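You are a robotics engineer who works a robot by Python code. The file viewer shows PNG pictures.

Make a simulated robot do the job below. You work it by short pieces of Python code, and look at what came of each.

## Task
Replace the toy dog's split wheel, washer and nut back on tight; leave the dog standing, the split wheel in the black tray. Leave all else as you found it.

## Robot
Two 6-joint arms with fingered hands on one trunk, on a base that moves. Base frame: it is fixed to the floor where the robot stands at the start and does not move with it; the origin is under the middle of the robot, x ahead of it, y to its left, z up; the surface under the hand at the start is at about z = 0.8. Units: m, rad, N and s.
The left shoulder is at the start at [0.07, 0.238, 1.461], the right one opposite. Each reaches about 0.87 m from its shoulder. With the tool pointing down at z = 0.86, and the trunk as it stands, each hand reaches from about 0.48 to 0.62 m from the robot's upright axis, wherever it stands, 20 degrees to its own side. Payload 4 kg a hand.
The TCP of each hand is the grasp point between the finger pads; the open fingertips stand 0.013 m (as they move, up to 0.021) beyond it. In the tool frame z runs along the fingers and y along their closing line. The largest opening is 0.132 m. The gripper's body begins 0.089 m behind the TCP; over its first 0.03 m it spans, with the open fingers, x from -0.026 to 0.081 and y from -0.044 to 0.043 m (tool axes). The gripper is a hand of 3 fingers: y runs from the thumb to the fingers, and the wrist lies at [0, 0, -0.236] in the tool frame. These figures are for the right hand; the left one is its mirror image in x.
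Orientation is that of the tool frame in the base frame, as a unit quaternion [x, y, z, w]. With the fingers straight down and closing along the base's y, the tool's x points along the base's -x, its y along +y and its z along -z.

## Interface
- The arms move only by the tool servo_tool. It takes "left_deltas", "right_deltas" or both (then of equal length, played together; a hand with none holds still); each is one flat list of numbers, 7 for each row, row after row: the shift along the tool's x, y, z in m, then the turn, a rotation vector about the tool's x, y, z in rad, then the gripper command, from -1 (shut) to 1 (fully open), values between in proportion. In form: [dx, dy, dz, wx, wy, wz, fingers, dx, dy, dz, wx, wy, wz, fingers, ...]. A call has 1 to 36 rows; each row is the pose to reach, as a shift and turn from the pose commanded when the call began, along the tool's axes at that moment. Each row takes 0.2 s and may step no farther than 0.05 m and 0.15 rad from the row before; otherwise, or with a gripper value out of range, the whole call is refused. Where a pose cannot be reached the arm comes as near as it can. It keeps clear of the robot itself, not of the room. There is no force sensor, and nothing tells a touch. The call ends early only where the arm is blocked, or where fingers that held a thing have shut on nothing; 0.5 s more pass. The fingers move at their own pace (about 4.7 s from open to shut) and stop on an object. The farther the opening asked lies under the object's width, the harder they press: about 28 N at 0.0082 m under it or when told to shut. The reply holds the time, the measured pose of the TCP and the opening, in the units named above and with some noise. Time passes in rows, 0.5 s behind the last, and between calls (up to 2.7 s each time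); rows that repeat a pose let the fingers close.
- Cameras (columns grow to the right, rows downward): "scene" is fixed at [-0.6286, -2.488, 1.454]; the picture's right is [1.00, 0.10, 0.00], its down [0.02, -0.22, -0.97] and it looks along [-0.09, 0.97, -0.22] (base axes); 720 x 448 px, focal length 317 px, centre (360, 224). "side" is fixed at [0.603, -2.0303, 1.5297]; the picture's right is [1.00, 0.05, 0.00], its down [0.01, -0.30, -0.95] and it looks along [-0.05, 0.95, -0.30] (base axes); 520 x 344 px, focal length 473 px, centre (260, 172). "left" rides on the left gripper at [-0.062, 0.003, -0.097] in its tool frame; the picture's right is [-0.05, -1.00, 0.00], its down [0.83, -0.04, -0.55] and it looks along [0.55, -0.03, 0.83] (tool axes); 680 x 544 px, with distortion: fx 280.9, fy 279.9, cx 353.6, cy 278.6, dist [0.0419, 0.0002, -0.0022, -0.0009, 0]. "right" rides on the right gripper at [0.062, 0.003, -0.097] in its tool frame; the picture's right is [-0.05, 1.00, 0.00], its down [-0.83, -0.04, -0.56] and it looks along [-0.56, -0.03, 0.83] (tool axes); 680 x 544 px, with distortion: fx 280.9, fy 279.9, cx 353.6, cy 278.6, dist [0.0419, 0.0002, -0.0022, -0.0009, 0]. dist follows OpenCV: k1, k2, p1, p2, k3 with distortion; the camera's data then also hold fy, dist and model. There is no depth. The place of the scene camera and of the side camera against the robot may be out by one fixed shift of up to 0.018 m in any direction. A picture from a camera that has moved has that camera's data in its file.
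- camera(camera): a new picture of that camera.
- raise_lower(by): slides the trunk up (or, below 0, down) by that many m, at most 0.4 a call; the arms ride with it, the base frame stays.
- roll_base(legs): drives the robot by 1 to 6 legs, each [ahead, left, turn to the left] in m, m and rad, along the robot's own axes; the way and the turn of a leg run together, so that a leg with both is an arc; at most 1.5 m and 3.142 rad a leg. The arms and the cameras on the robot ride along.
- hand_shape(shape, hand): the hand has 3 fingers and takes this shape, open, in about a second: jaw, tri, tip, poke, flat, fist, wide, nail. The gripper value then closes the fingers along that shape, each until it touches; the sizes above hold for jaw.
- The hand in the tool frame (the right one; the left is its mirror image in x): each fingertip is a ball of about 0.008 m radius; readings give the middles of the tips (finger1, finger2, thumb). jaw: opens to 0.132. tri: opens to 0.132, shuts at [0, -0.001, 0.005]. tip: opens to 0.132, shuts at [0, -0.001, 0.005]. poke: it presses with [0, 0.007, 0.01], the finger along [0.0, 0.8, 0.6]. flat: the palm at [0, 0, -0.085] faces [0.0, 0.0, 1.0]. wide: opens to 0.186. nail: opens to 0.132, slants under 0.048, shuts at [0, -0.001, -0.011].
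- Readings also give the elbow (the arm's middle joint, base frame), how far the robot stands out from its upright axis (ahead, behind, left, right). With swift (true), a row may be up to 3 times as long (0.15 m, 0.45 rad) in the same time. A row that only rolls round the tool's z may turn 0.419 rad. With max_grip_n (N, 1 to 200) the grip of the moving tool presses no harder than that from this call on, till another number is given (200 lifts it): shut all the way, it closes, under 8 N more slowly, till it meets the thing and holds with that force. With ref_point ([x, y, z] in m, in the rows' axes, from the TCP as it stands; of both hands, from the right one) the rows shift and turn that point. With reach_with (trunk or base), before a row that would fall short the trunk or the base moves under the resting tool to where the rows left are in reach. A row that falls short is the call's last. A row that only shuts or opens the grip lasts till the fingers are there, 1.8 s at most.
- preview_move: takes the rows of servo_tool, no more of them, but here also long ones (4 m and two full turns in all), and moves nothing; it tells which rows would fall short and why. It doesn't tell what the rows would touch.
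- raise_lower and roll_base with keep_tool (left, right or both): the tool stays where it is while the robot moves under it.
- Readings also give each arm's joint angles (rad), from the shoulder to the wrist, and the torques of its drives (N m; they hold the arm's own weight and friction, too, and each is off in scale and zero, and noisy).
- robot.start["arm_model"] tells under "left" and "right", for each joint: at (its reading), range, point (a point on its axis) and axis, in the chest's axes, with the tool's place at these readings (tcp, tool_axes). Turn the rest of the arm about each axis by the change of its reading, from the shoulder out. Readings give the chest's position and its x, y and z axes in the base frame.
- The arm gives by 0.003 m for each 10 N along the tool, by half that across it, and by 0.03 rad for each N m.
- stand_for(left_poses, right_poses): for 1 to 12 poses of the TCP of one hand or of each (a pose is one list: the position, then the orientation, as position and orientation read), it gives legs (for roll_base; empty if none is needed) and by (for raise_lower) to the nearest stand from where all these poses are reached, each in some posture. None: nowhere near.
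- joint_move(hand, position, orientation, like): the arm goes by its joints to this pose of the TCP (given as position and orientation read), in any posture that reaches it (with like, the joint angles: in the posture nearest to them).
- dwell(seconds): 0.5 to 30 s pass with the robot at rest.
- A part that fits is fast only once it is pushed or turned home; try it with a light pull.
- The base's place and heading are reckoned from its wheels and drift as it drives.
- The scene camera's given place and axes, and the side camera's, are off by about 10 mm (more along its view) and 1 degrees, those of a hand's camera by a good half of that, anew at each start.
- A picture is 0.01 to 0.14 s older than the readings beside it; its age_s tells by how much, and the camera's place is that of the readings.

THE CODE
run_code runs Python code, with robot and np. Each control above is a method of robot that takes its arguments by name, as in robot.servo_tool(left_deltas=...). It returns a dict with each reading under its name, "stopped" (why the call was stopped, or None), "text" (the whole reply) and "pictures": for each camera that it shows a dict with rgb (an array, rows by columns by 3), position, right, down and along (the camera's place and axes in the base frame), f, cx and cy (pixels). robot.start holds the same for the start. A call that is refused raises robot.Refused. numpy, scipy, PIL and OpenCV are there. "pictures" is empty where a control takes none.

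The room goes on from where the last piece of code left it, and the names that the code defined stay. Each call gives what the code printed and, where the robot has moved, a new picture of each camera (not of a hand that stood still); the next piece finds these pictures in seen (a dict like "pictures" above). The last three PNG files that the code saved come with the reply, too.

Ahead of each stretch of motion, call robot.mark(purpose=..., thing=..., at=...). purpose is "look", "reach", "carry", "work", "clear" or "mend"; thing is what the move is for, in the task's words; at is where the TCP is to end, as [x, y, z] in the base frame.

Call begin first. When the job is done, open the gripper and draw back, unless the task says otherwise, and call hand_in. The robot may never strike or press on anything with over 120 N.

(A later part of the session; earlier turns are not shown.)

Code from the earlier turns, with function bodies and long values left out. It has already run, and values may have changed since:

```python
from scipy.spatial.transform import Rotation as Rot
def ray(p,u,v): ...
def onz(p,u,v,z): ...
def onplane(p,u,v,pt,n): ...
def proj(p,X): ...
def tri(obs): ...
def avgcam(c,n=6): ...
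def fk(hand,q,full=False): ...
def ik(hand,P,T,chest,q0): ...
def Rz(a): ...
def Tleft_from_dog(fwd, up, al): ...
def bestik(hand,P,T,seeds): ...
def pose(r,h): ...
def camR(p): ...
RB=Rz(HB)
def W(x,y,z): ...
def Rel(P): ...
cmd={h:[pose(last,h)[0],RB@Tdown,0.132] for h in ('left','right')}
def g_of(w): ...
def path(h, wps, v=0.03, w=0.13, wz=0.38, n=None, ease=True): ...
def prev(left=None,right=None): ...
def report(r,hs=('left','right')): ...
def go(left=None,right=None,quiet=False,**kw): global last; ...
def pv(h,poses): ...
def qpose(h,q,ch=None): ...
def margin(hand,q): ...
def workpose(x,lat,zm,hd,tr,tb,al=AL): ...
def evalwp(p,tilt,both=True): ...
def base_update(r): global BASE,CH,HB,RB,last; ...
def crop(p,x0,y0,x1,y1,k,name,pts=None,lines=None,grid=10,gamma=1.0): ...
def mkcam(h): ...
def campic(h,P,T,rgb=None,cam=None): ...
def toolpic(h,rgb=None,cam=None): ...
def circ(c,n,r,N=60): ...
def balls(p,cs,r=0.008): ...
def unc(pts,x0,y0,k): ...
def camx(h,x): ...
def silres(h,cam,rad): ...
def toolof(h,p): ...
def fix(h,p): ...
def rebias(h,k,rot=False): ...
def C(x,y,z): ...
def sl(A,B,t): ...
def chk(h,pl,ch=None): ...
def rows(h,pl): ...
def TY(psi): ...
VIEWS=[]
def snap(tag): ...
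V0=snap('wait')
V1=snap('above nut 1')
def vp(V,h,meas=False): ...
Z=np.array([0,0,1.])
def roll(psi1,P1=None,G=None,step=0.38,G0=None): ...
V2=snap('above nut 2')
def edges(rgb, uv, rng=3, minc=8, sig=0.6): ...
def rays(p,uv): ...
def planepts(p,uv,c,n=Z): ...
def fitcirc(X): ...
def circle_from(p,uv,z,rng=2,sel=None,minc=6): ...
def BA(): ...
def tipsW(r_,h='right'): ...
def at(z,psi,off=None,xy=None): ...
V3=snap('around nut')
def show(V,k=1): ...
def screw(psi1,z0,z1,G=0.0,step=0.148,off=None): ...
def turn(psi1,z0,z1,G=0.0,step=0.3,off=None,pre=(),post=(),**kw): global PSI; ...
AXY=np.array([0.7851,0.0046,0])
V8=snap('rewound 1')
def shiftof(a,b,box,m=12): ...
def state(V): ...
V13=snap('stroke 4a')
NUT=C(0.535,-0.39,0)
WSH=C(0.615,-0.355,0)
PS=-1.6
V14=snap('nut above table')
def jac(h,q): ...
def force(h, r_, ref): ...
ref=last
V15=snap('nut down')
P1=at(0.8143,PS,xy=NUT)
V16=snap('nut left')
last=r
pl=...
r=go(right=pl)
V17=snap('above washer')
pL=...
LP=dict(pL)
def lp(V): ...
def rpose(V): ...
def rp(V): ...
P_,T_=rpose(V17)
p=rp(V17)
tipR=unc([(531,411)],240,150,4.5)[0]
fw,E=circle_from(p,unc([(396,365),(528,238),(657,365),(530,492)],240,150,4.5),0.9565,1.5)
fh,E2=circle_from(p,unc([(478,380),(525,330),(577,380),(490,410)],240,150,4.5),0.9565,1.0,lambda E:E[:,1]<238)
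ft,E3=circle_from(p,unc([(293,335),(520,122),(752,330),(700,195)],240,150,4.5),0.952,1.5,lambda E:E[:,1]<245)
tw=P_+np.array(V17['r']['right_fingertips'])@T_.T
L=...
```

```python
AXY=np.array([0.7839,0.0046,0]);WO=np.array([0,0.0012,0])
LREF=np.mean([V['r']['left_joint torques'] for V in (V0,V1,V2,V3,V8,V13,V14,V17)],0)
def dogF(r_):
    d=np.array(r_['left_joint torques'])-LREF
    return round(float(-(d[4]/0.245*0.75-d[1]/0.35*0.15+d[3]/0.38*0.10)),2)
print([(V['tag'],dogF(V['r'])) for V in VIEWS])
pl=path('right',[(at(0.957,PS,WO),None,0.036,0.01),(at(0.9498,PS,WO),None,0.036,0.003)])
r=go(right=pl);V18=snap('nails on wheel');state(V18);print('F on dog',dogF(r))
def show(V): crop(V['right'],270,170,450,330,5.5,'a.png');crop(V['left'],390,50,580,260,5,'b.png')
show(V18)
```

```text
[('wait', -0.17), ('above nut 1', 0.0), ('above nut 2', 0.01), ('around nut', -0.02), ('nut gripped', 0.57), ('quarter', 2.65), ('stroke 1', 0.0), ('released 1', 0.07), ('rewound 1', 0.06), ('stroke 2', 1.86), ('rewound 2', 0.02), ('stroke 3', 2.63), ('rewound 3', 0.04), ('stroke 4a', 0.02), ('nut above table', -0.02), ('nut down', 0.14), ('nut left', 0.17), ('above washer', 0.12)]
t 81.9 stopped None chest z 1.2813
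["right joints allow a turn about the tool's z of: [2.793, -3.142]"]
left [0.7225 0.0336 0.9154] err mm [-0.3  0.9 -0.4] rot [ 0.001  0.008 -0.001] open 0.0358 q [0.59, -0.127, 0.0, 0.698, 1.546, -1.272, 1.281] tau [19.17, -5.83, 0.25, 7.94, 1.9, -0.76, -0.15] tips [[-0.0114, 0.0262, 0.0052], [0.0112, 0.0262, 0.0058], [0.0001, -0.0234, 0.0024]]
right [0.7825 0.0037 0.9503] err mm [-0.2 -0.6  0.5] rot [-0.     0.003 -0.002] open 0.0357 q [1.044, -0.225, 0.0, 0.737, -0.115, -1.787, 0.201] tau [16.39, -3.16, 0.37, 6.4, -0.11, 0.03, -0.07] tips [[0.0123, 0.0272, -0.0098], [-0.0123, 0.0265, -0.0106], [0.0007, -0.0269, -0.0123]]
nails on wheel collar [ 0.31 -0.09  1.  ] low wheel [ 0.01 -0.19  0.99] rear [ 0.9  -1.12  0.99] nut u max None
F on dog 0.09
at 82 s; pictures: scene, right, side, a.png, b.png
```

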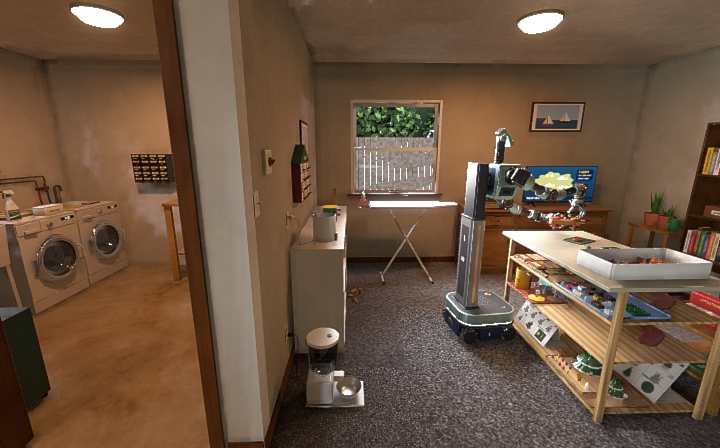

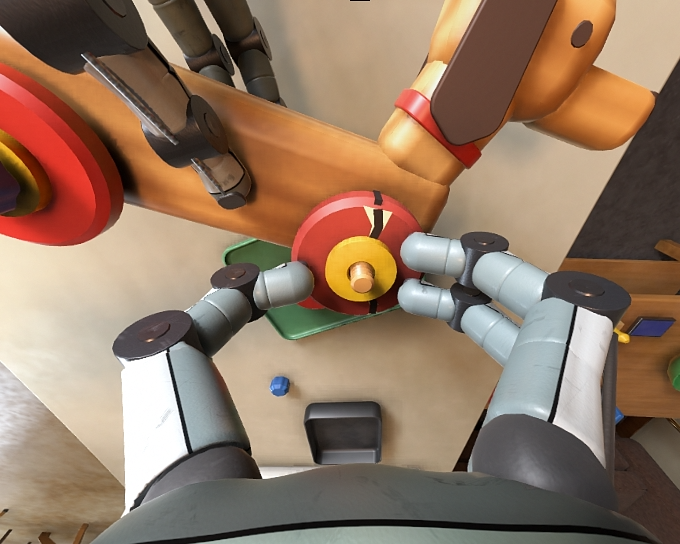

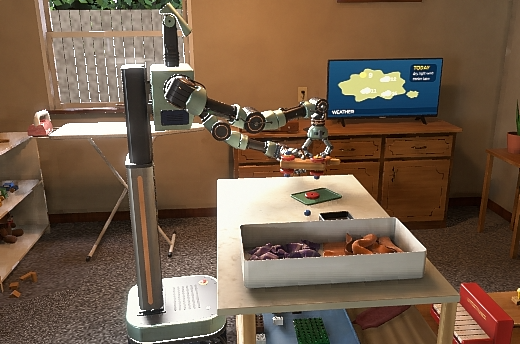

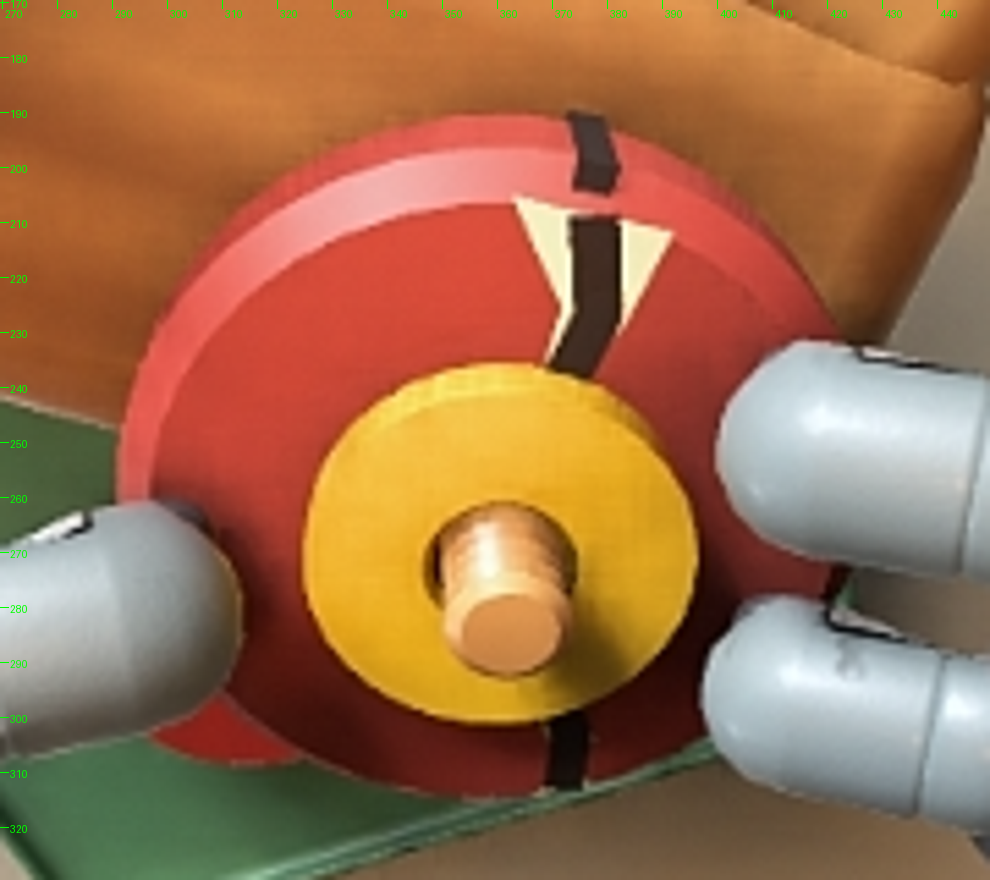

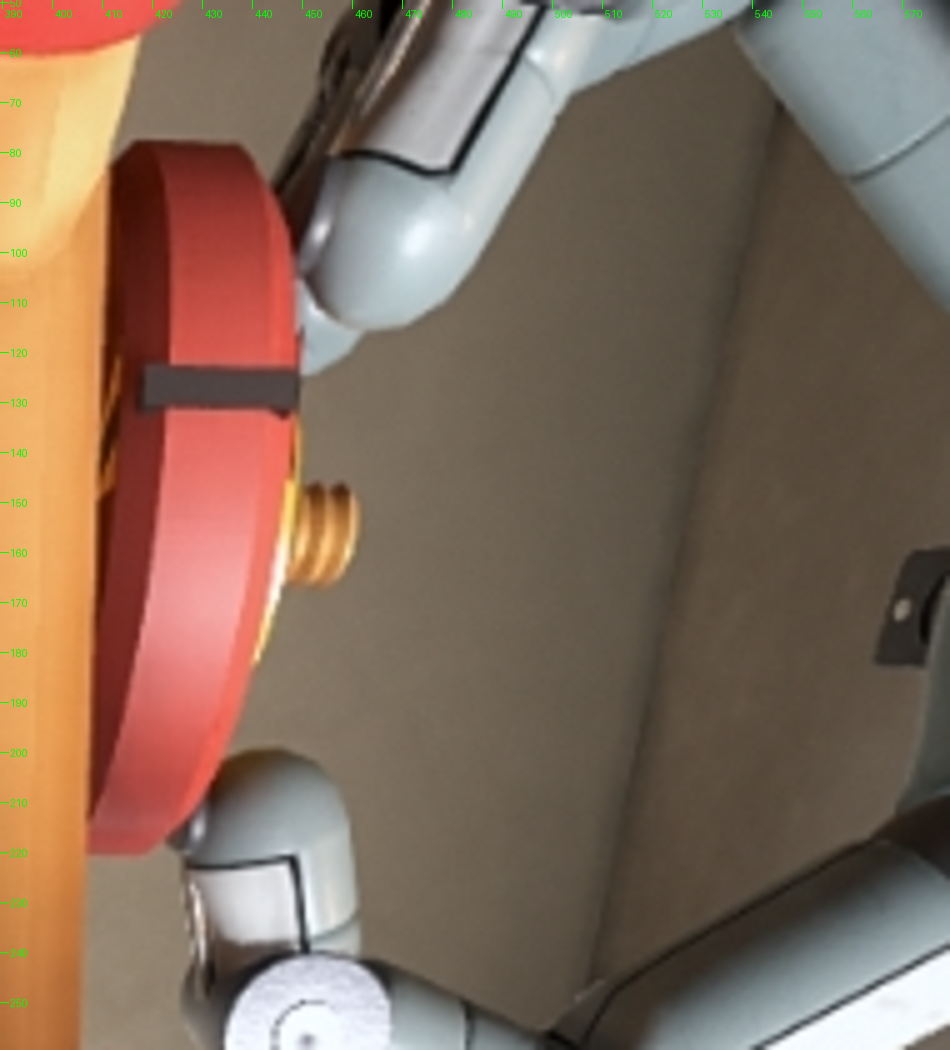

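```python
for z in (0.9486,0.9476,0.9466,0.9456):
    r=go(right=[(at(z,PS,WO),TY(PS),0.036)],quiet=True);print(z,r['right_position'],dogF(r))
    if dogF(r)<-0.4: break
ZW=z;V19=snap('nails touch');state(V19)
if dogF(r)<-0.4:
    r=go(right=[(at(z,PS,WO),TY(PS),0.0)]*2,max_grip_n=5);V20=snap('washer pinched');state(V20);print(dogF(r));show(V20)
else: show(V19)
```

```text
0.9486 [0.7819, 0.005, 0.9477] 0.05
0.9476 [0.7817, 0.0044, 0.9481] -0.34
0.9466 [0.7831, 0.0036, 0.947] -0.69
nails touch collar [-0.39 -0.19  0.99] low wheel [-0.38  0.08  0.98] rear [ 1.53 -0.96  0.99] nut u max None
t 85.1 stopped None chest z 1.2813
["right joints allow a turn about the tool's z of: [2.793, -3.142]"]
left [0.722  0.0337 0.9152] err mm [-0.8  1.  -0.6] rot [ 0.003  0.006 -0.003] open 0.0358 q [0.59, -0.127, 0.0, 0.698, 1.546, -1.274, 1.281] tau [20.54, -5.69, 0.17, 8.33, 2.23, -0.39, -0.16] tips [[-0.0118, 0.0255, 0.0049], [0.0112, 0.0262, 0.0058], [0.0001, -0.0234, 0.0024]]
right [0.7831 0.0035 0.9473] err mm [ 0.4 -0.8  0.7] rot [ 0.     0.    -0.004] open 0.0229 q [1.042, -0.222, 0.0, 0.73, -0.115, -1.777, 0.201] tau [15.41, -3.74, 0.36, 5.28, 0.14, -0.56, -0.04] tips [[0.0118, 0.0181, -0.0111], [-0.0123, 0.019, -0.0109], [0.0003, -0.0225, -0.013]]
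washer pinched collar [0.89 0.64 0.99] low wheel [0.73 0.81 0.99] rear [0.36 1.33 0.99] nut u max None
-0.97
at 85 s; pictures: scene, right, side, a.png, b.png
```

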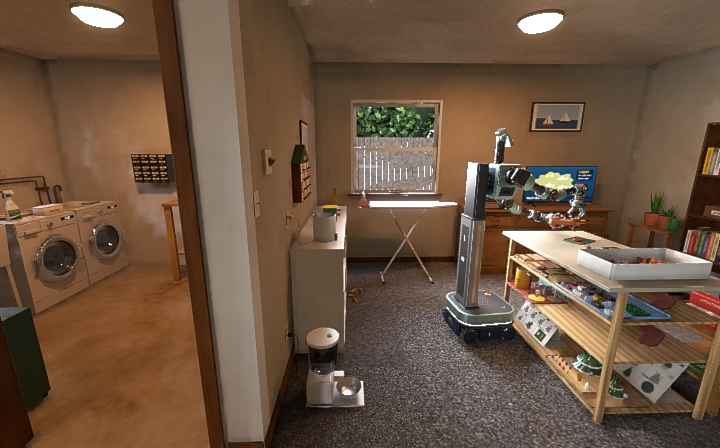

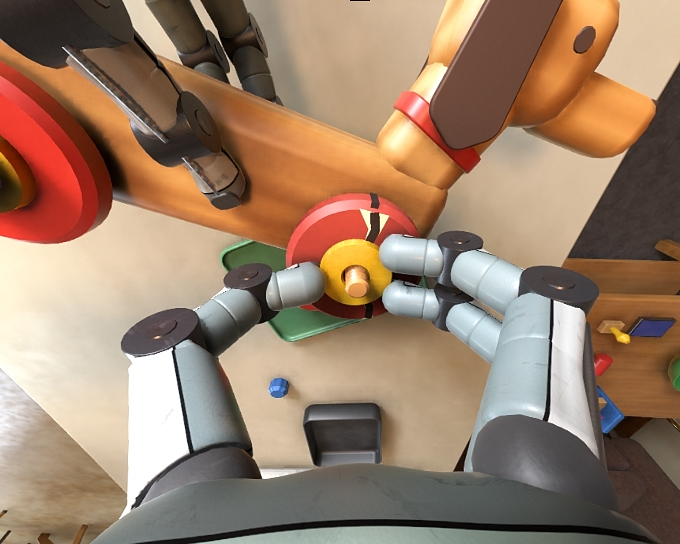

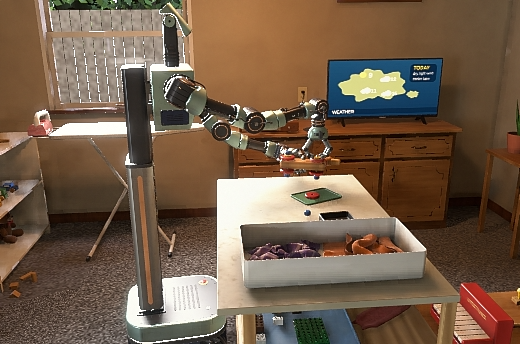

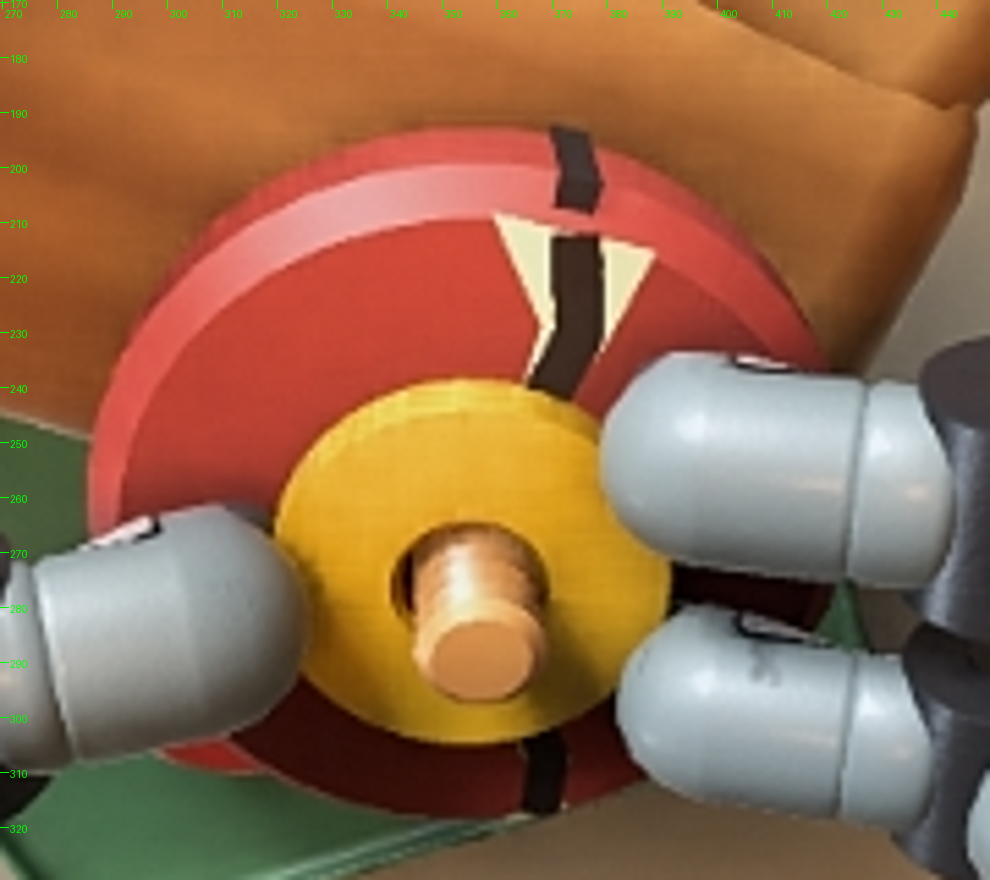

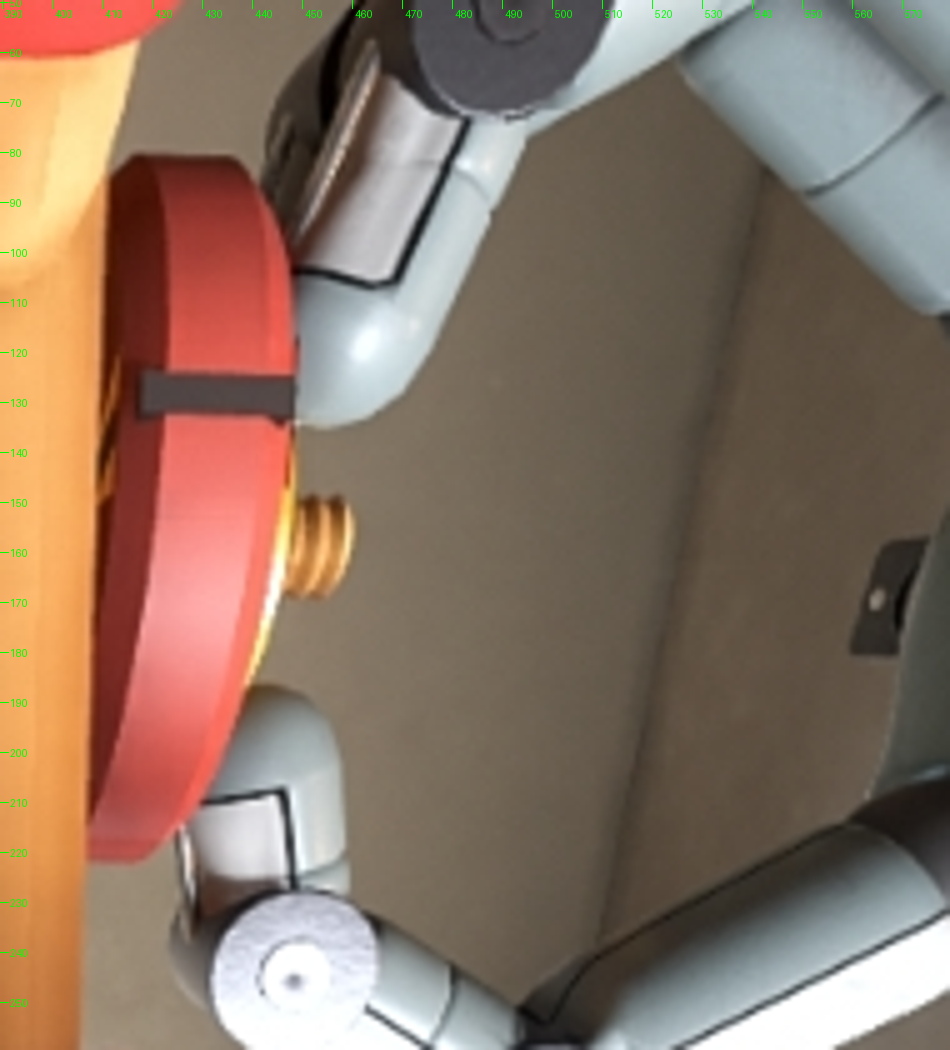

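```python
WO=np.array([0,-0.0003,0])
robot.mark(purpose='carry',thing='washer',at=[float(x) for x in at(0.797,PS,WO,WSH)])
r=go(right=[(at(0.9468,PS,WO),TY(PS),0.0)]*2);print(dogF(r));V21=snap('washer eased');crop(V21['right'],270,170,450,330,5.5,'c.png')
r=go(right=[(at(z,PS,WO),TY(PS),0.0) for z in (0.9485,0.951,0.954)]);print(dogF(r));V22=snap('washer rising');state(V22);show(V22)
```

```text
t 85.6 stopped None chest z 1.2813
["right joints allow a turn about the tool's z of: [2.793, -3.142]"]
left [0.7223 0.0341 0.9152] err mm [-0.5  1.4 -0.6] rot [ 0.002  0.009 -0.003] open 0.0358 q [0.59, -0.127, 0.0, 0.696, 1.546, -1.274, 1.281] tau [20.12, -6.8, 0.2, 8.57, 2.16, -0.55, -0.12] tips [[-0.0119, 0.0274, 0.0051], [0.0112, 0.0262, 0.0058], [0.0001, -0.0234, 0.0024]]
right [0.7837 0.0057 0.9465] err mm [-0.5  1.  -0.3] rot [-0.002  0.004 -0.002] open 0.0225 q [1.052, -0.222, 0.0, 0.709, -0.112, -1.77, 0.202] tau [16.35, -2.84, 0.25, 5.61, 0.12, -0.24, -0.03] tips [[0.0118, 0.0181, -0.0111], [-0.0123, 0.019, -0.0109], [0.0003, -0.0225, -0.013]]
-1.29
t 86.6 stopped None chest z 1.2813
["right joints allow a turn about the tool's z of: [2.793, -3.142]"]
left [0.7223 0.0335 0.9157] err mm [-0.5  0.8 -0.1] rot [-0.002  0.002 -0.003] open 0.0358 q [0.59, -0.127, 0.0, 0.696, 1.546, -1.274, 1.279] tau [19.67, -5.85, 0.27, 7.71, 1.85, -0.57, -0.12] tips [[-0.0118, 0.0257, 0.0048], [0.0112, 0.0262, 0.0058], [0.0001, -0.0234, 0.0024]]
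right [0.7837 0.005  0.9546] err mm [-0.5  0.3  0.6] rot [-0.     0.003 -0.002] open 0.0218 q [1.058, -0.222, 0.0, 0.719, -0.112, -1.785, 0.201] tau [17.04, -3.0, 0.15, 6.26, -0.09, -0.14, -0.06] tips [[0.012, 0.0166, -0.0112], [-0.0123, 0.019, -0.0109], [0.0003, -0.0219, -0.0118]]
0.29
washer rising collar [0.69 0.23 0.99] low wheel [0.38 0.22 0.99] rear [0.62 0.09 0.99] nut u max None
at 87 s; pictures: scene, right, side, c.png, a.png, b.png
```

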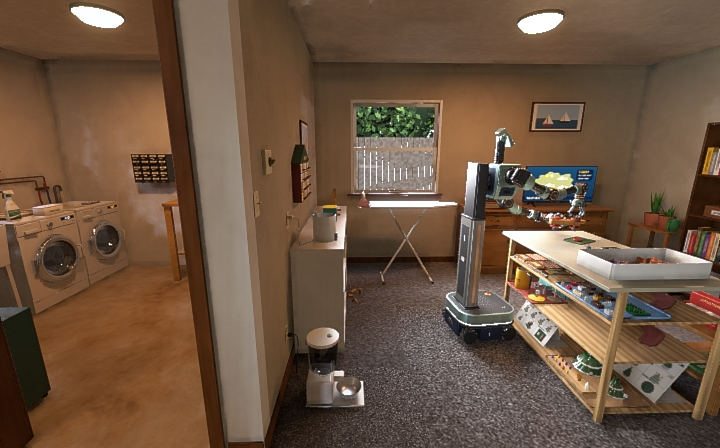

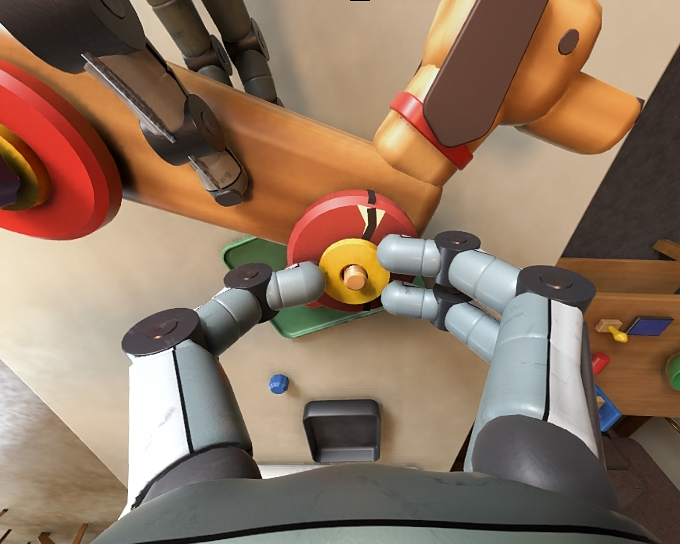

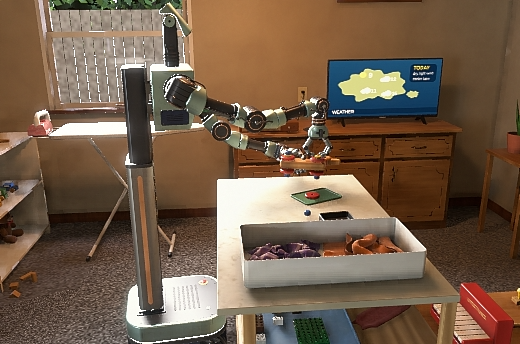

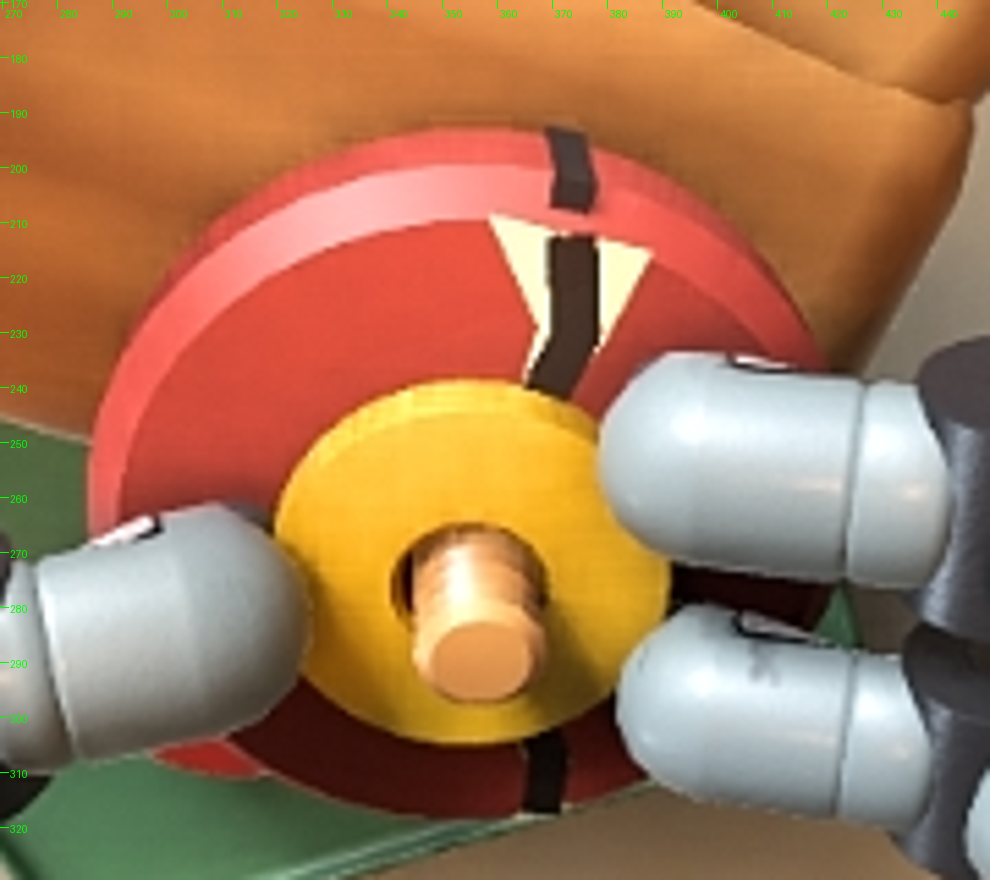

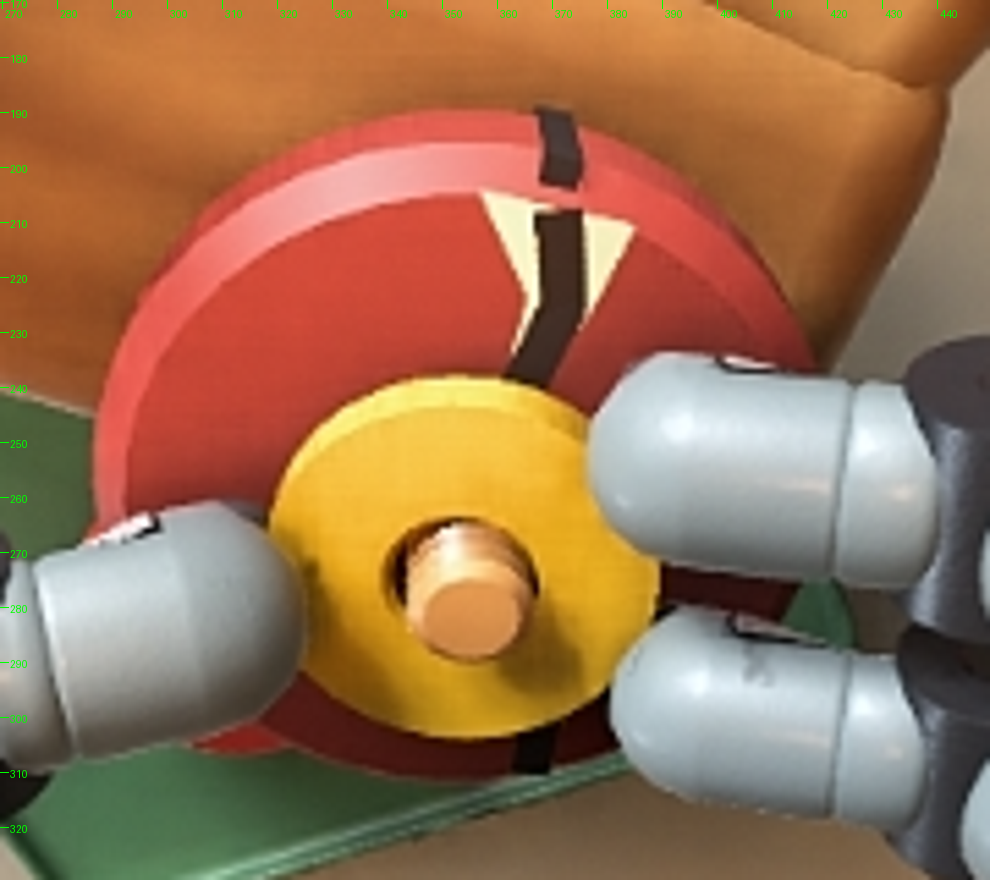

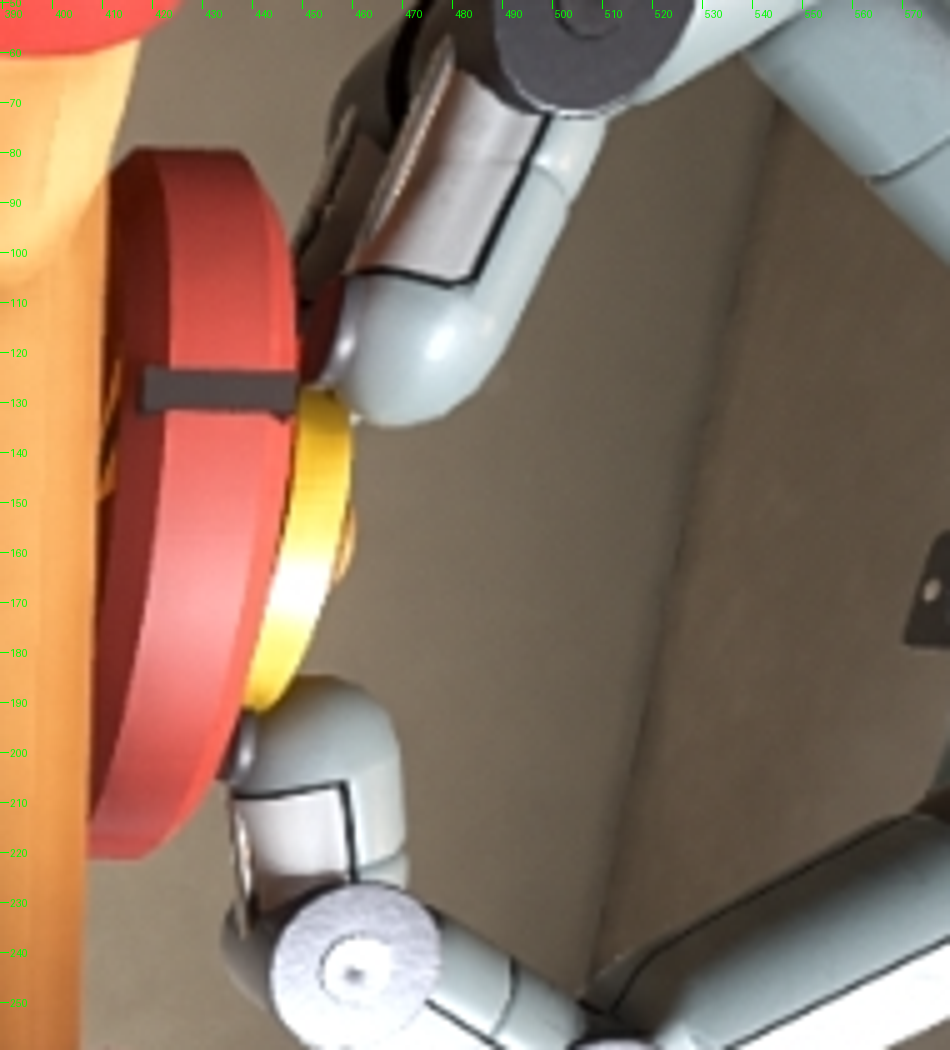

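```python
WO=np.array([0,-0.001,0])
r=go(right=[(at(z,PS,WO),TY(PS),0.0) for z in (0.958,0.963,0.970)],quiet=True);V23=snap('washer clear');print(r['right_opening'],dogF(r))
crop(V23['right'],270,170,450,330,5.5,'a.png');crop(V23['left'],390,50,580,260,5,'b.png')
if 0.019<r['right_opening']<0.025:
    pl=path('right',[(C(0.672,-0.135,-0.303),TY(PS),0,0.015),(C(0.668,-0.20,-0.308),TY(PS),0,0.025),(C(0.64,-0.31,-0.37),TY(PS),0),(at(0.835,PS,WO,WSH),TY(PS),0),(at(0.803,PS,WO,WSH),TY(PS),0,0.012)])
    chk('right',pl);r=go(right=pl);V24=snap('washer above table');crop(V24['right'],270,170,450,330,5.5,'c.png')
```

```text
0.0208 0.18
right [(0.158, 5), (0.145, 5), (0.132, 5), (0.115, 5), (0.093, 5), (0.084, 5), (0.093, 5), (0.118, 5), (0.152, 5), (0.196, 5), (0.251, 5), (0.308, 5), (0.355, 5), (0.395, 5), (0.423, 5)] [ 0.7317  0.2182  0.      0.8386  0.1624 -1.5845 -0.1159]
t 91.9 stopped None chest z 1.282
["right joints allow a turn about the tool's z of: [3.142, -2.793]"]
left [0.7218 0.0331 0.9153] err mm [-1.   0.4 -0.5] rot [ 0.003  0.008 -0.002] open 0.0358 q [0.592, -0.127, 0.0, 0.695, 1.546, -1.272, 1.279] tau [19.14, -5.79, 0.25, 7.96, 1.88, -0.75, -0.15] tips [[-0.0118, 0.0257, 0.0048], [0.0112, 0.0262, 0.0058], [0.0001, -0.0234, 0.0024]]
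right [ 0.7936 -0.2453  0.8029] err mm [ 0.3  1.5 -0.1] rot [-0.     0.003 -0.002] open 0.0207 q [0.75, 0.213, 0.0, 0.806, 0.155, -1.566, -0.117] tau [14.86, 2.12, 0.31, 5.75, -0.14, -0.02, -0.11] tips [[0.0125, 0.0165, -0.0103], [-0.0119, 0.0183, -0.011], [0.0003, -0.0219, -0.0118]]
at 92 s; pictures: scene, right, side, a.png, b.png, c.png
```

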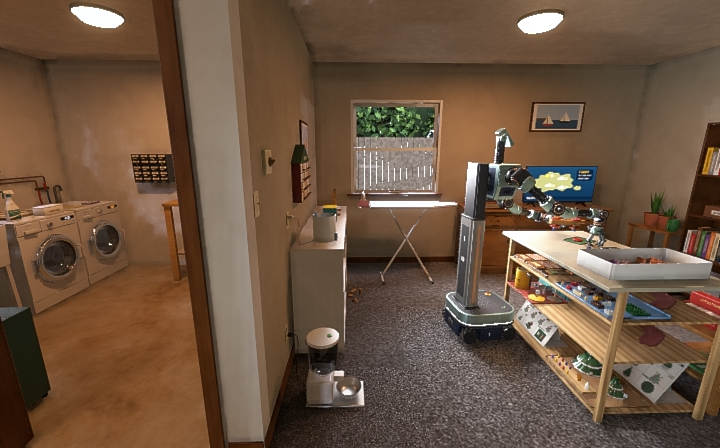

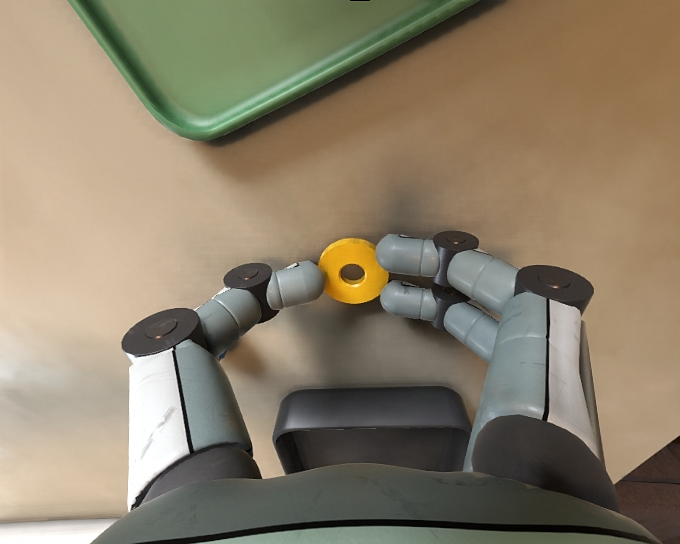

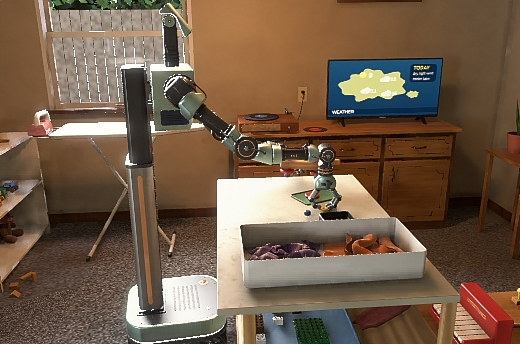

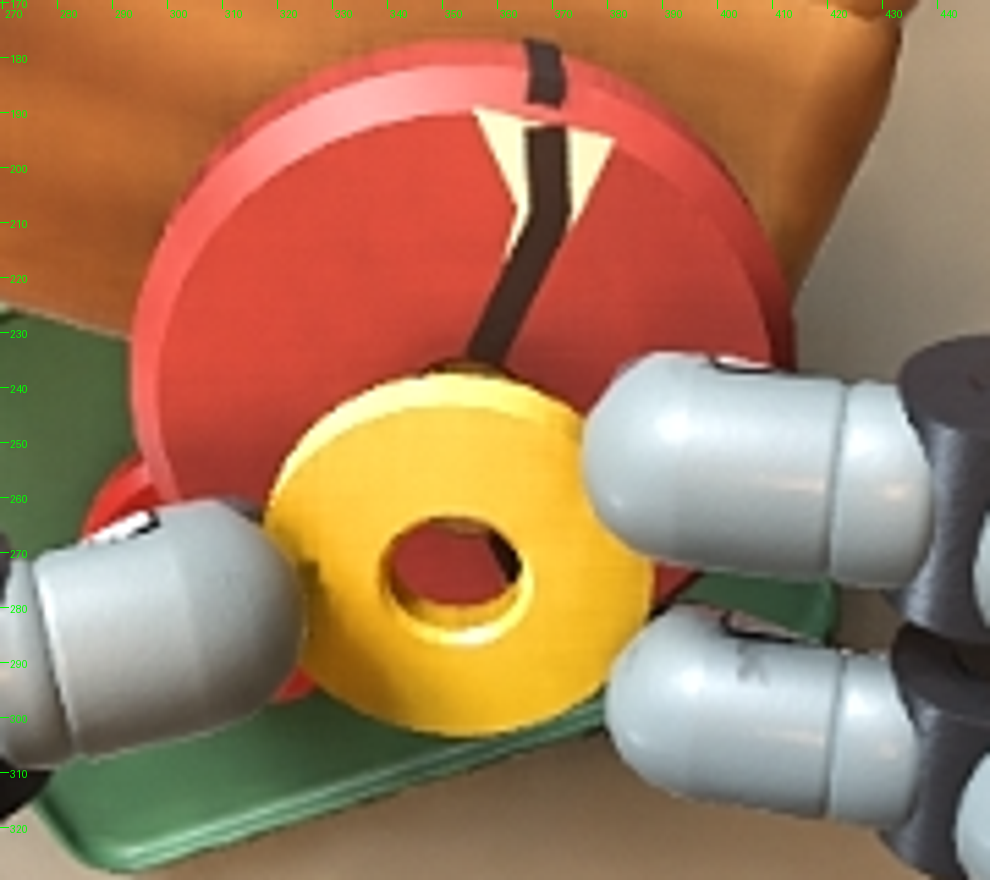

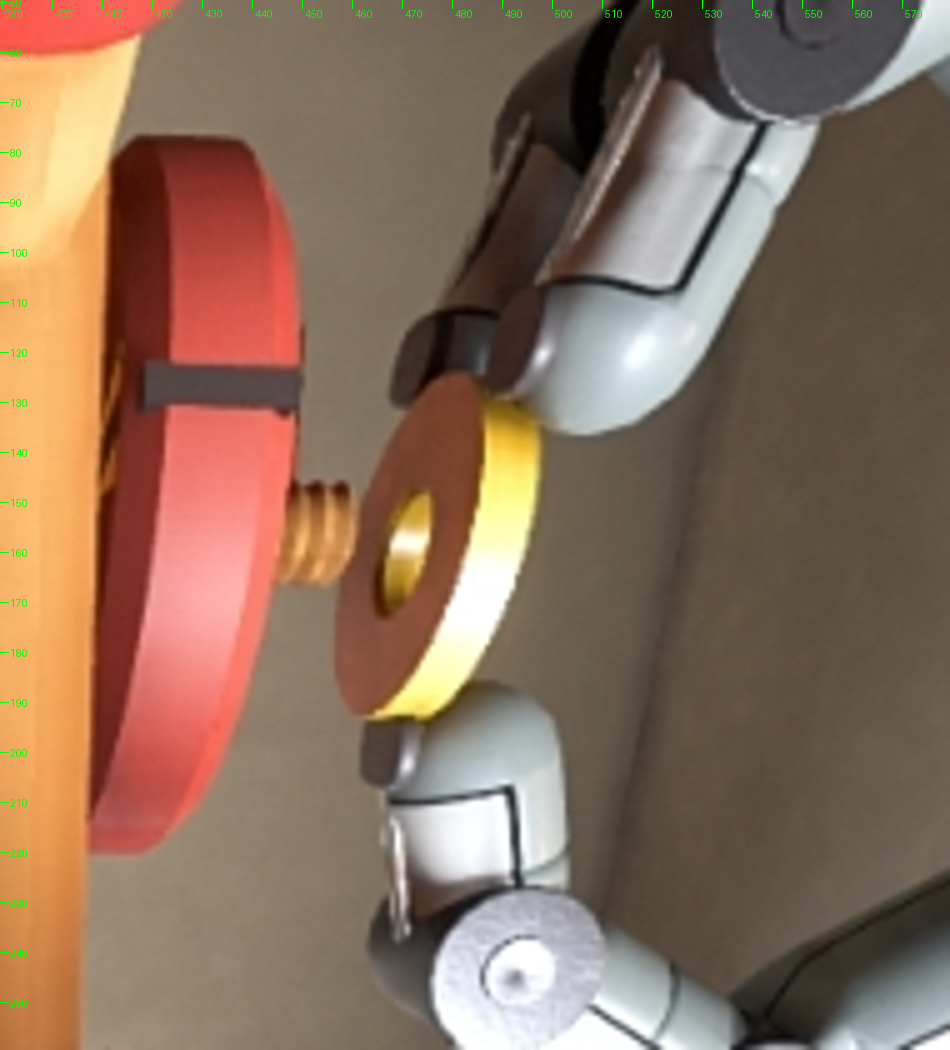

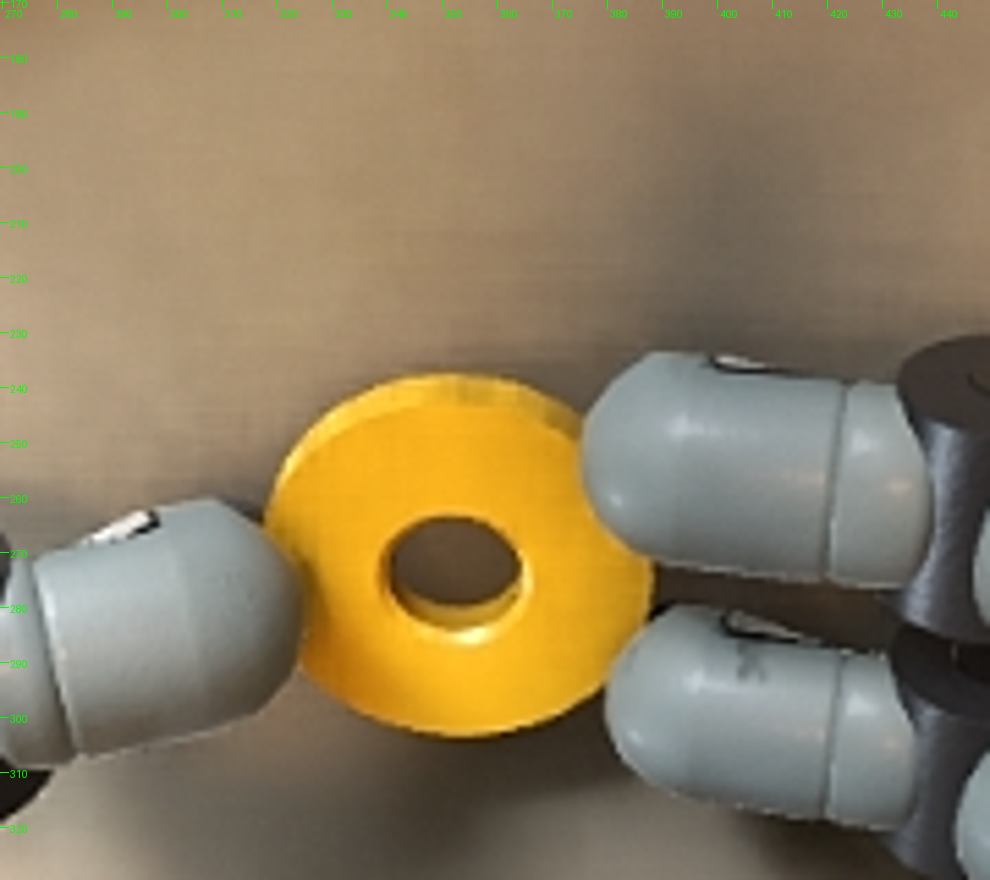

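```python
ref=last
for z in (0.7972,0.796,0.7948):
    P1=at(z,PS,WO,WSH);r=go(right=path('right',[(P1,None,None)],v=0.003),quiet=True);F=force('right',r,ref)
    print(z,r['right_position'],F,r['right_joint torques'],r['right_opening'])
    if F[2]>1.2: break
ZWT=z;V25=snap('washer down');crop(V25['right'],270,170,450,330,5.5,'a.png')
```

```text
0.7972 [0.793, -0.2469, 0.7991] [-0.4763 -0.7869  2.6558] [13.72, 1.03, 0.39, 5.17, -0.04, 0.1, -0.09] 0.0212
at 93 s; pictures: scene, right, side, a.png
```

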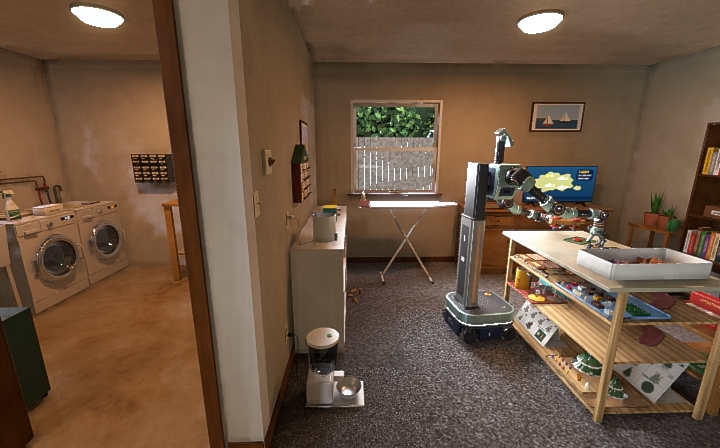

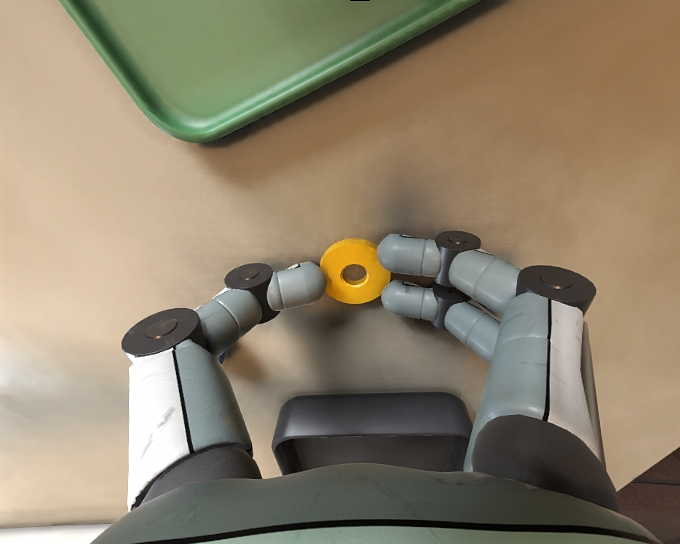

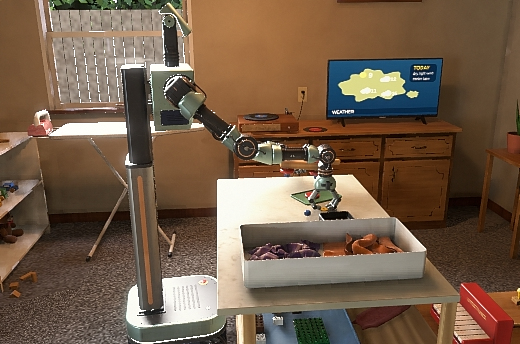

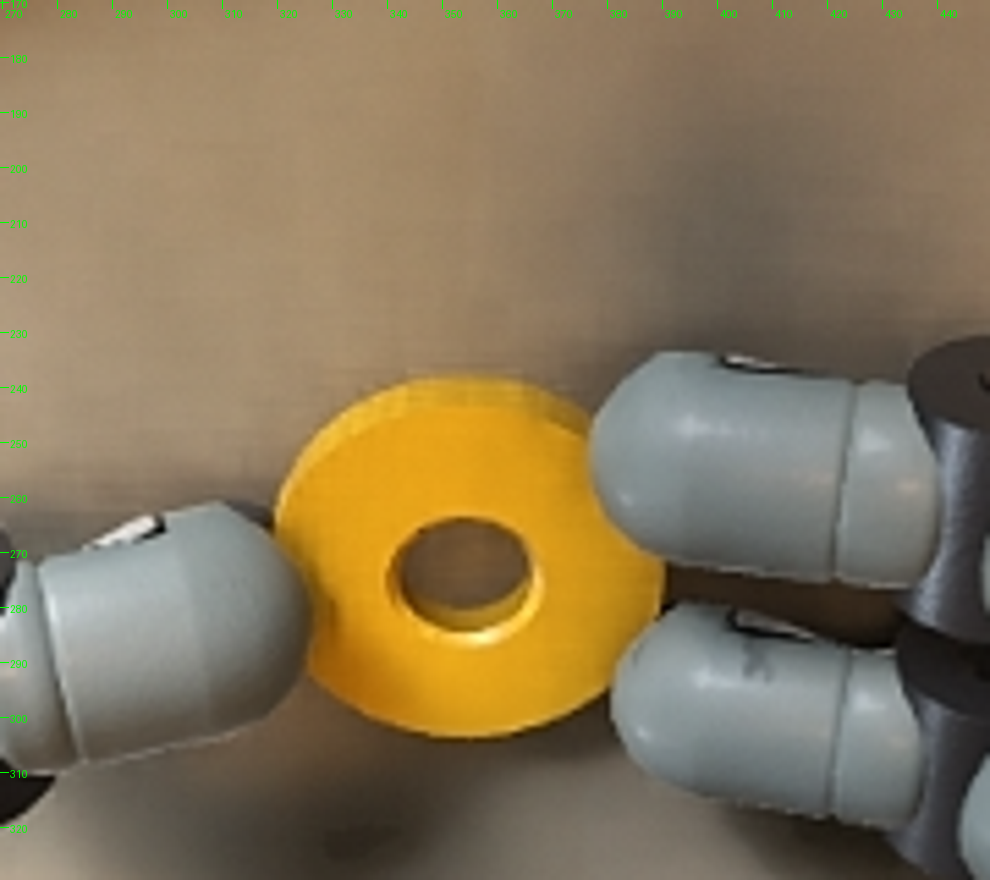

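```python
robot.mark(purpose='clear',thing='washer',at=[float(x) for x in at(0.86,PS,WO,WSH)])
P1=at(0.798,PS,WO,WSH)
r=go(right=[(P1,TY(PS),0.0),(P1,TY(PS),0.034),(P1+0.007*Z,TY(PS),0.034),(P1+0.028*Z,TY(PS),0.037),(P1+[0.003,0.008,0.058],TY(PS),0.042)],quiet=True);V26=snap('washer left')
robot.mark(purpose='reach',thing='split wheel',at=[float(x) for x in at(0.9505,PS)])
r=robot.hand_shape(shape='jaw',hand='right');last=r;cmd['right'][2]=0.132
HO=np.array([0,0.0003,0]);AXY=np.array([0.7843,0.0047,0])
pl=path('right',[(C(0.645,-0.29,-0.355),TY(PS),0.115),(C(0.672,-0.185,-0.294),TY(PS),0.09,0.025),(at(0.987,PS,HO),TY(PS),0.076,0.018)])
chk('right',pl);r=go(right=pl,max_grip_n=10);V27=snap('above split wheel')
crop(V27['right'],240,150,480,330,4.5,'a.png');crop(V27['left'],390,20,620,270,4,'b.png');crop(V26['right'],200,150,480,360,3.5,'c.png')
```

```text
right [(0.214, 5), (0.17, 5), (0.135, 5), (0.108, 5), (0.086, 5), (0.073, 5), (0.071, 5), (0.082, 5), (0.106, 5), (0.123, 5), (0.13, 5), (0.131, 5), (0.129, 5)] [ 1.0794 -0.2257  0.      0.7877 -0.1095 -1.8779  0.196 ]
t 99.6 stopped None chest z 1.2812
["right joints allow a turn about the tool's z of: [2.793, -3.142]"]
left [0.7209 0.0338 0.9162] err mm [-1.9  1.1  0.4] rot [ 0.003  0.005 -0.002] open 0.0358 q [0.59, -0.127, 0.0, 0.698, 1.546, -1.272, 1.281] tau [19.06, -5.84, 0.24, 7.96, 1.88, -0.73, -0.17] tips [[-0.0118, 0.0257, 0.0048], [0.0112, 0.0262, 0.0058], [0.0001, -0.0234, 0.0024]]
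right [0.7823 0.0054 0.988 ] err mm [-1.7  0.8  1. ] rot [-0.     0.003 -0.002] open 0.0761 q [1.086, -0.229, 0.0, 0.775, -0.11, -1.868, 0.201] tau [16.68, -2.29, 0.36, 5.6, -0.03, -0.03, -0.07] tips [[0.0126, 0.0453, 0.0049], [-0.0119, 0.0459, 0.0049], [-0.0003, -0.0466, 0.0035]]
at 100 s; pictures: scene, right, side, a.png, b.png, c.png
```

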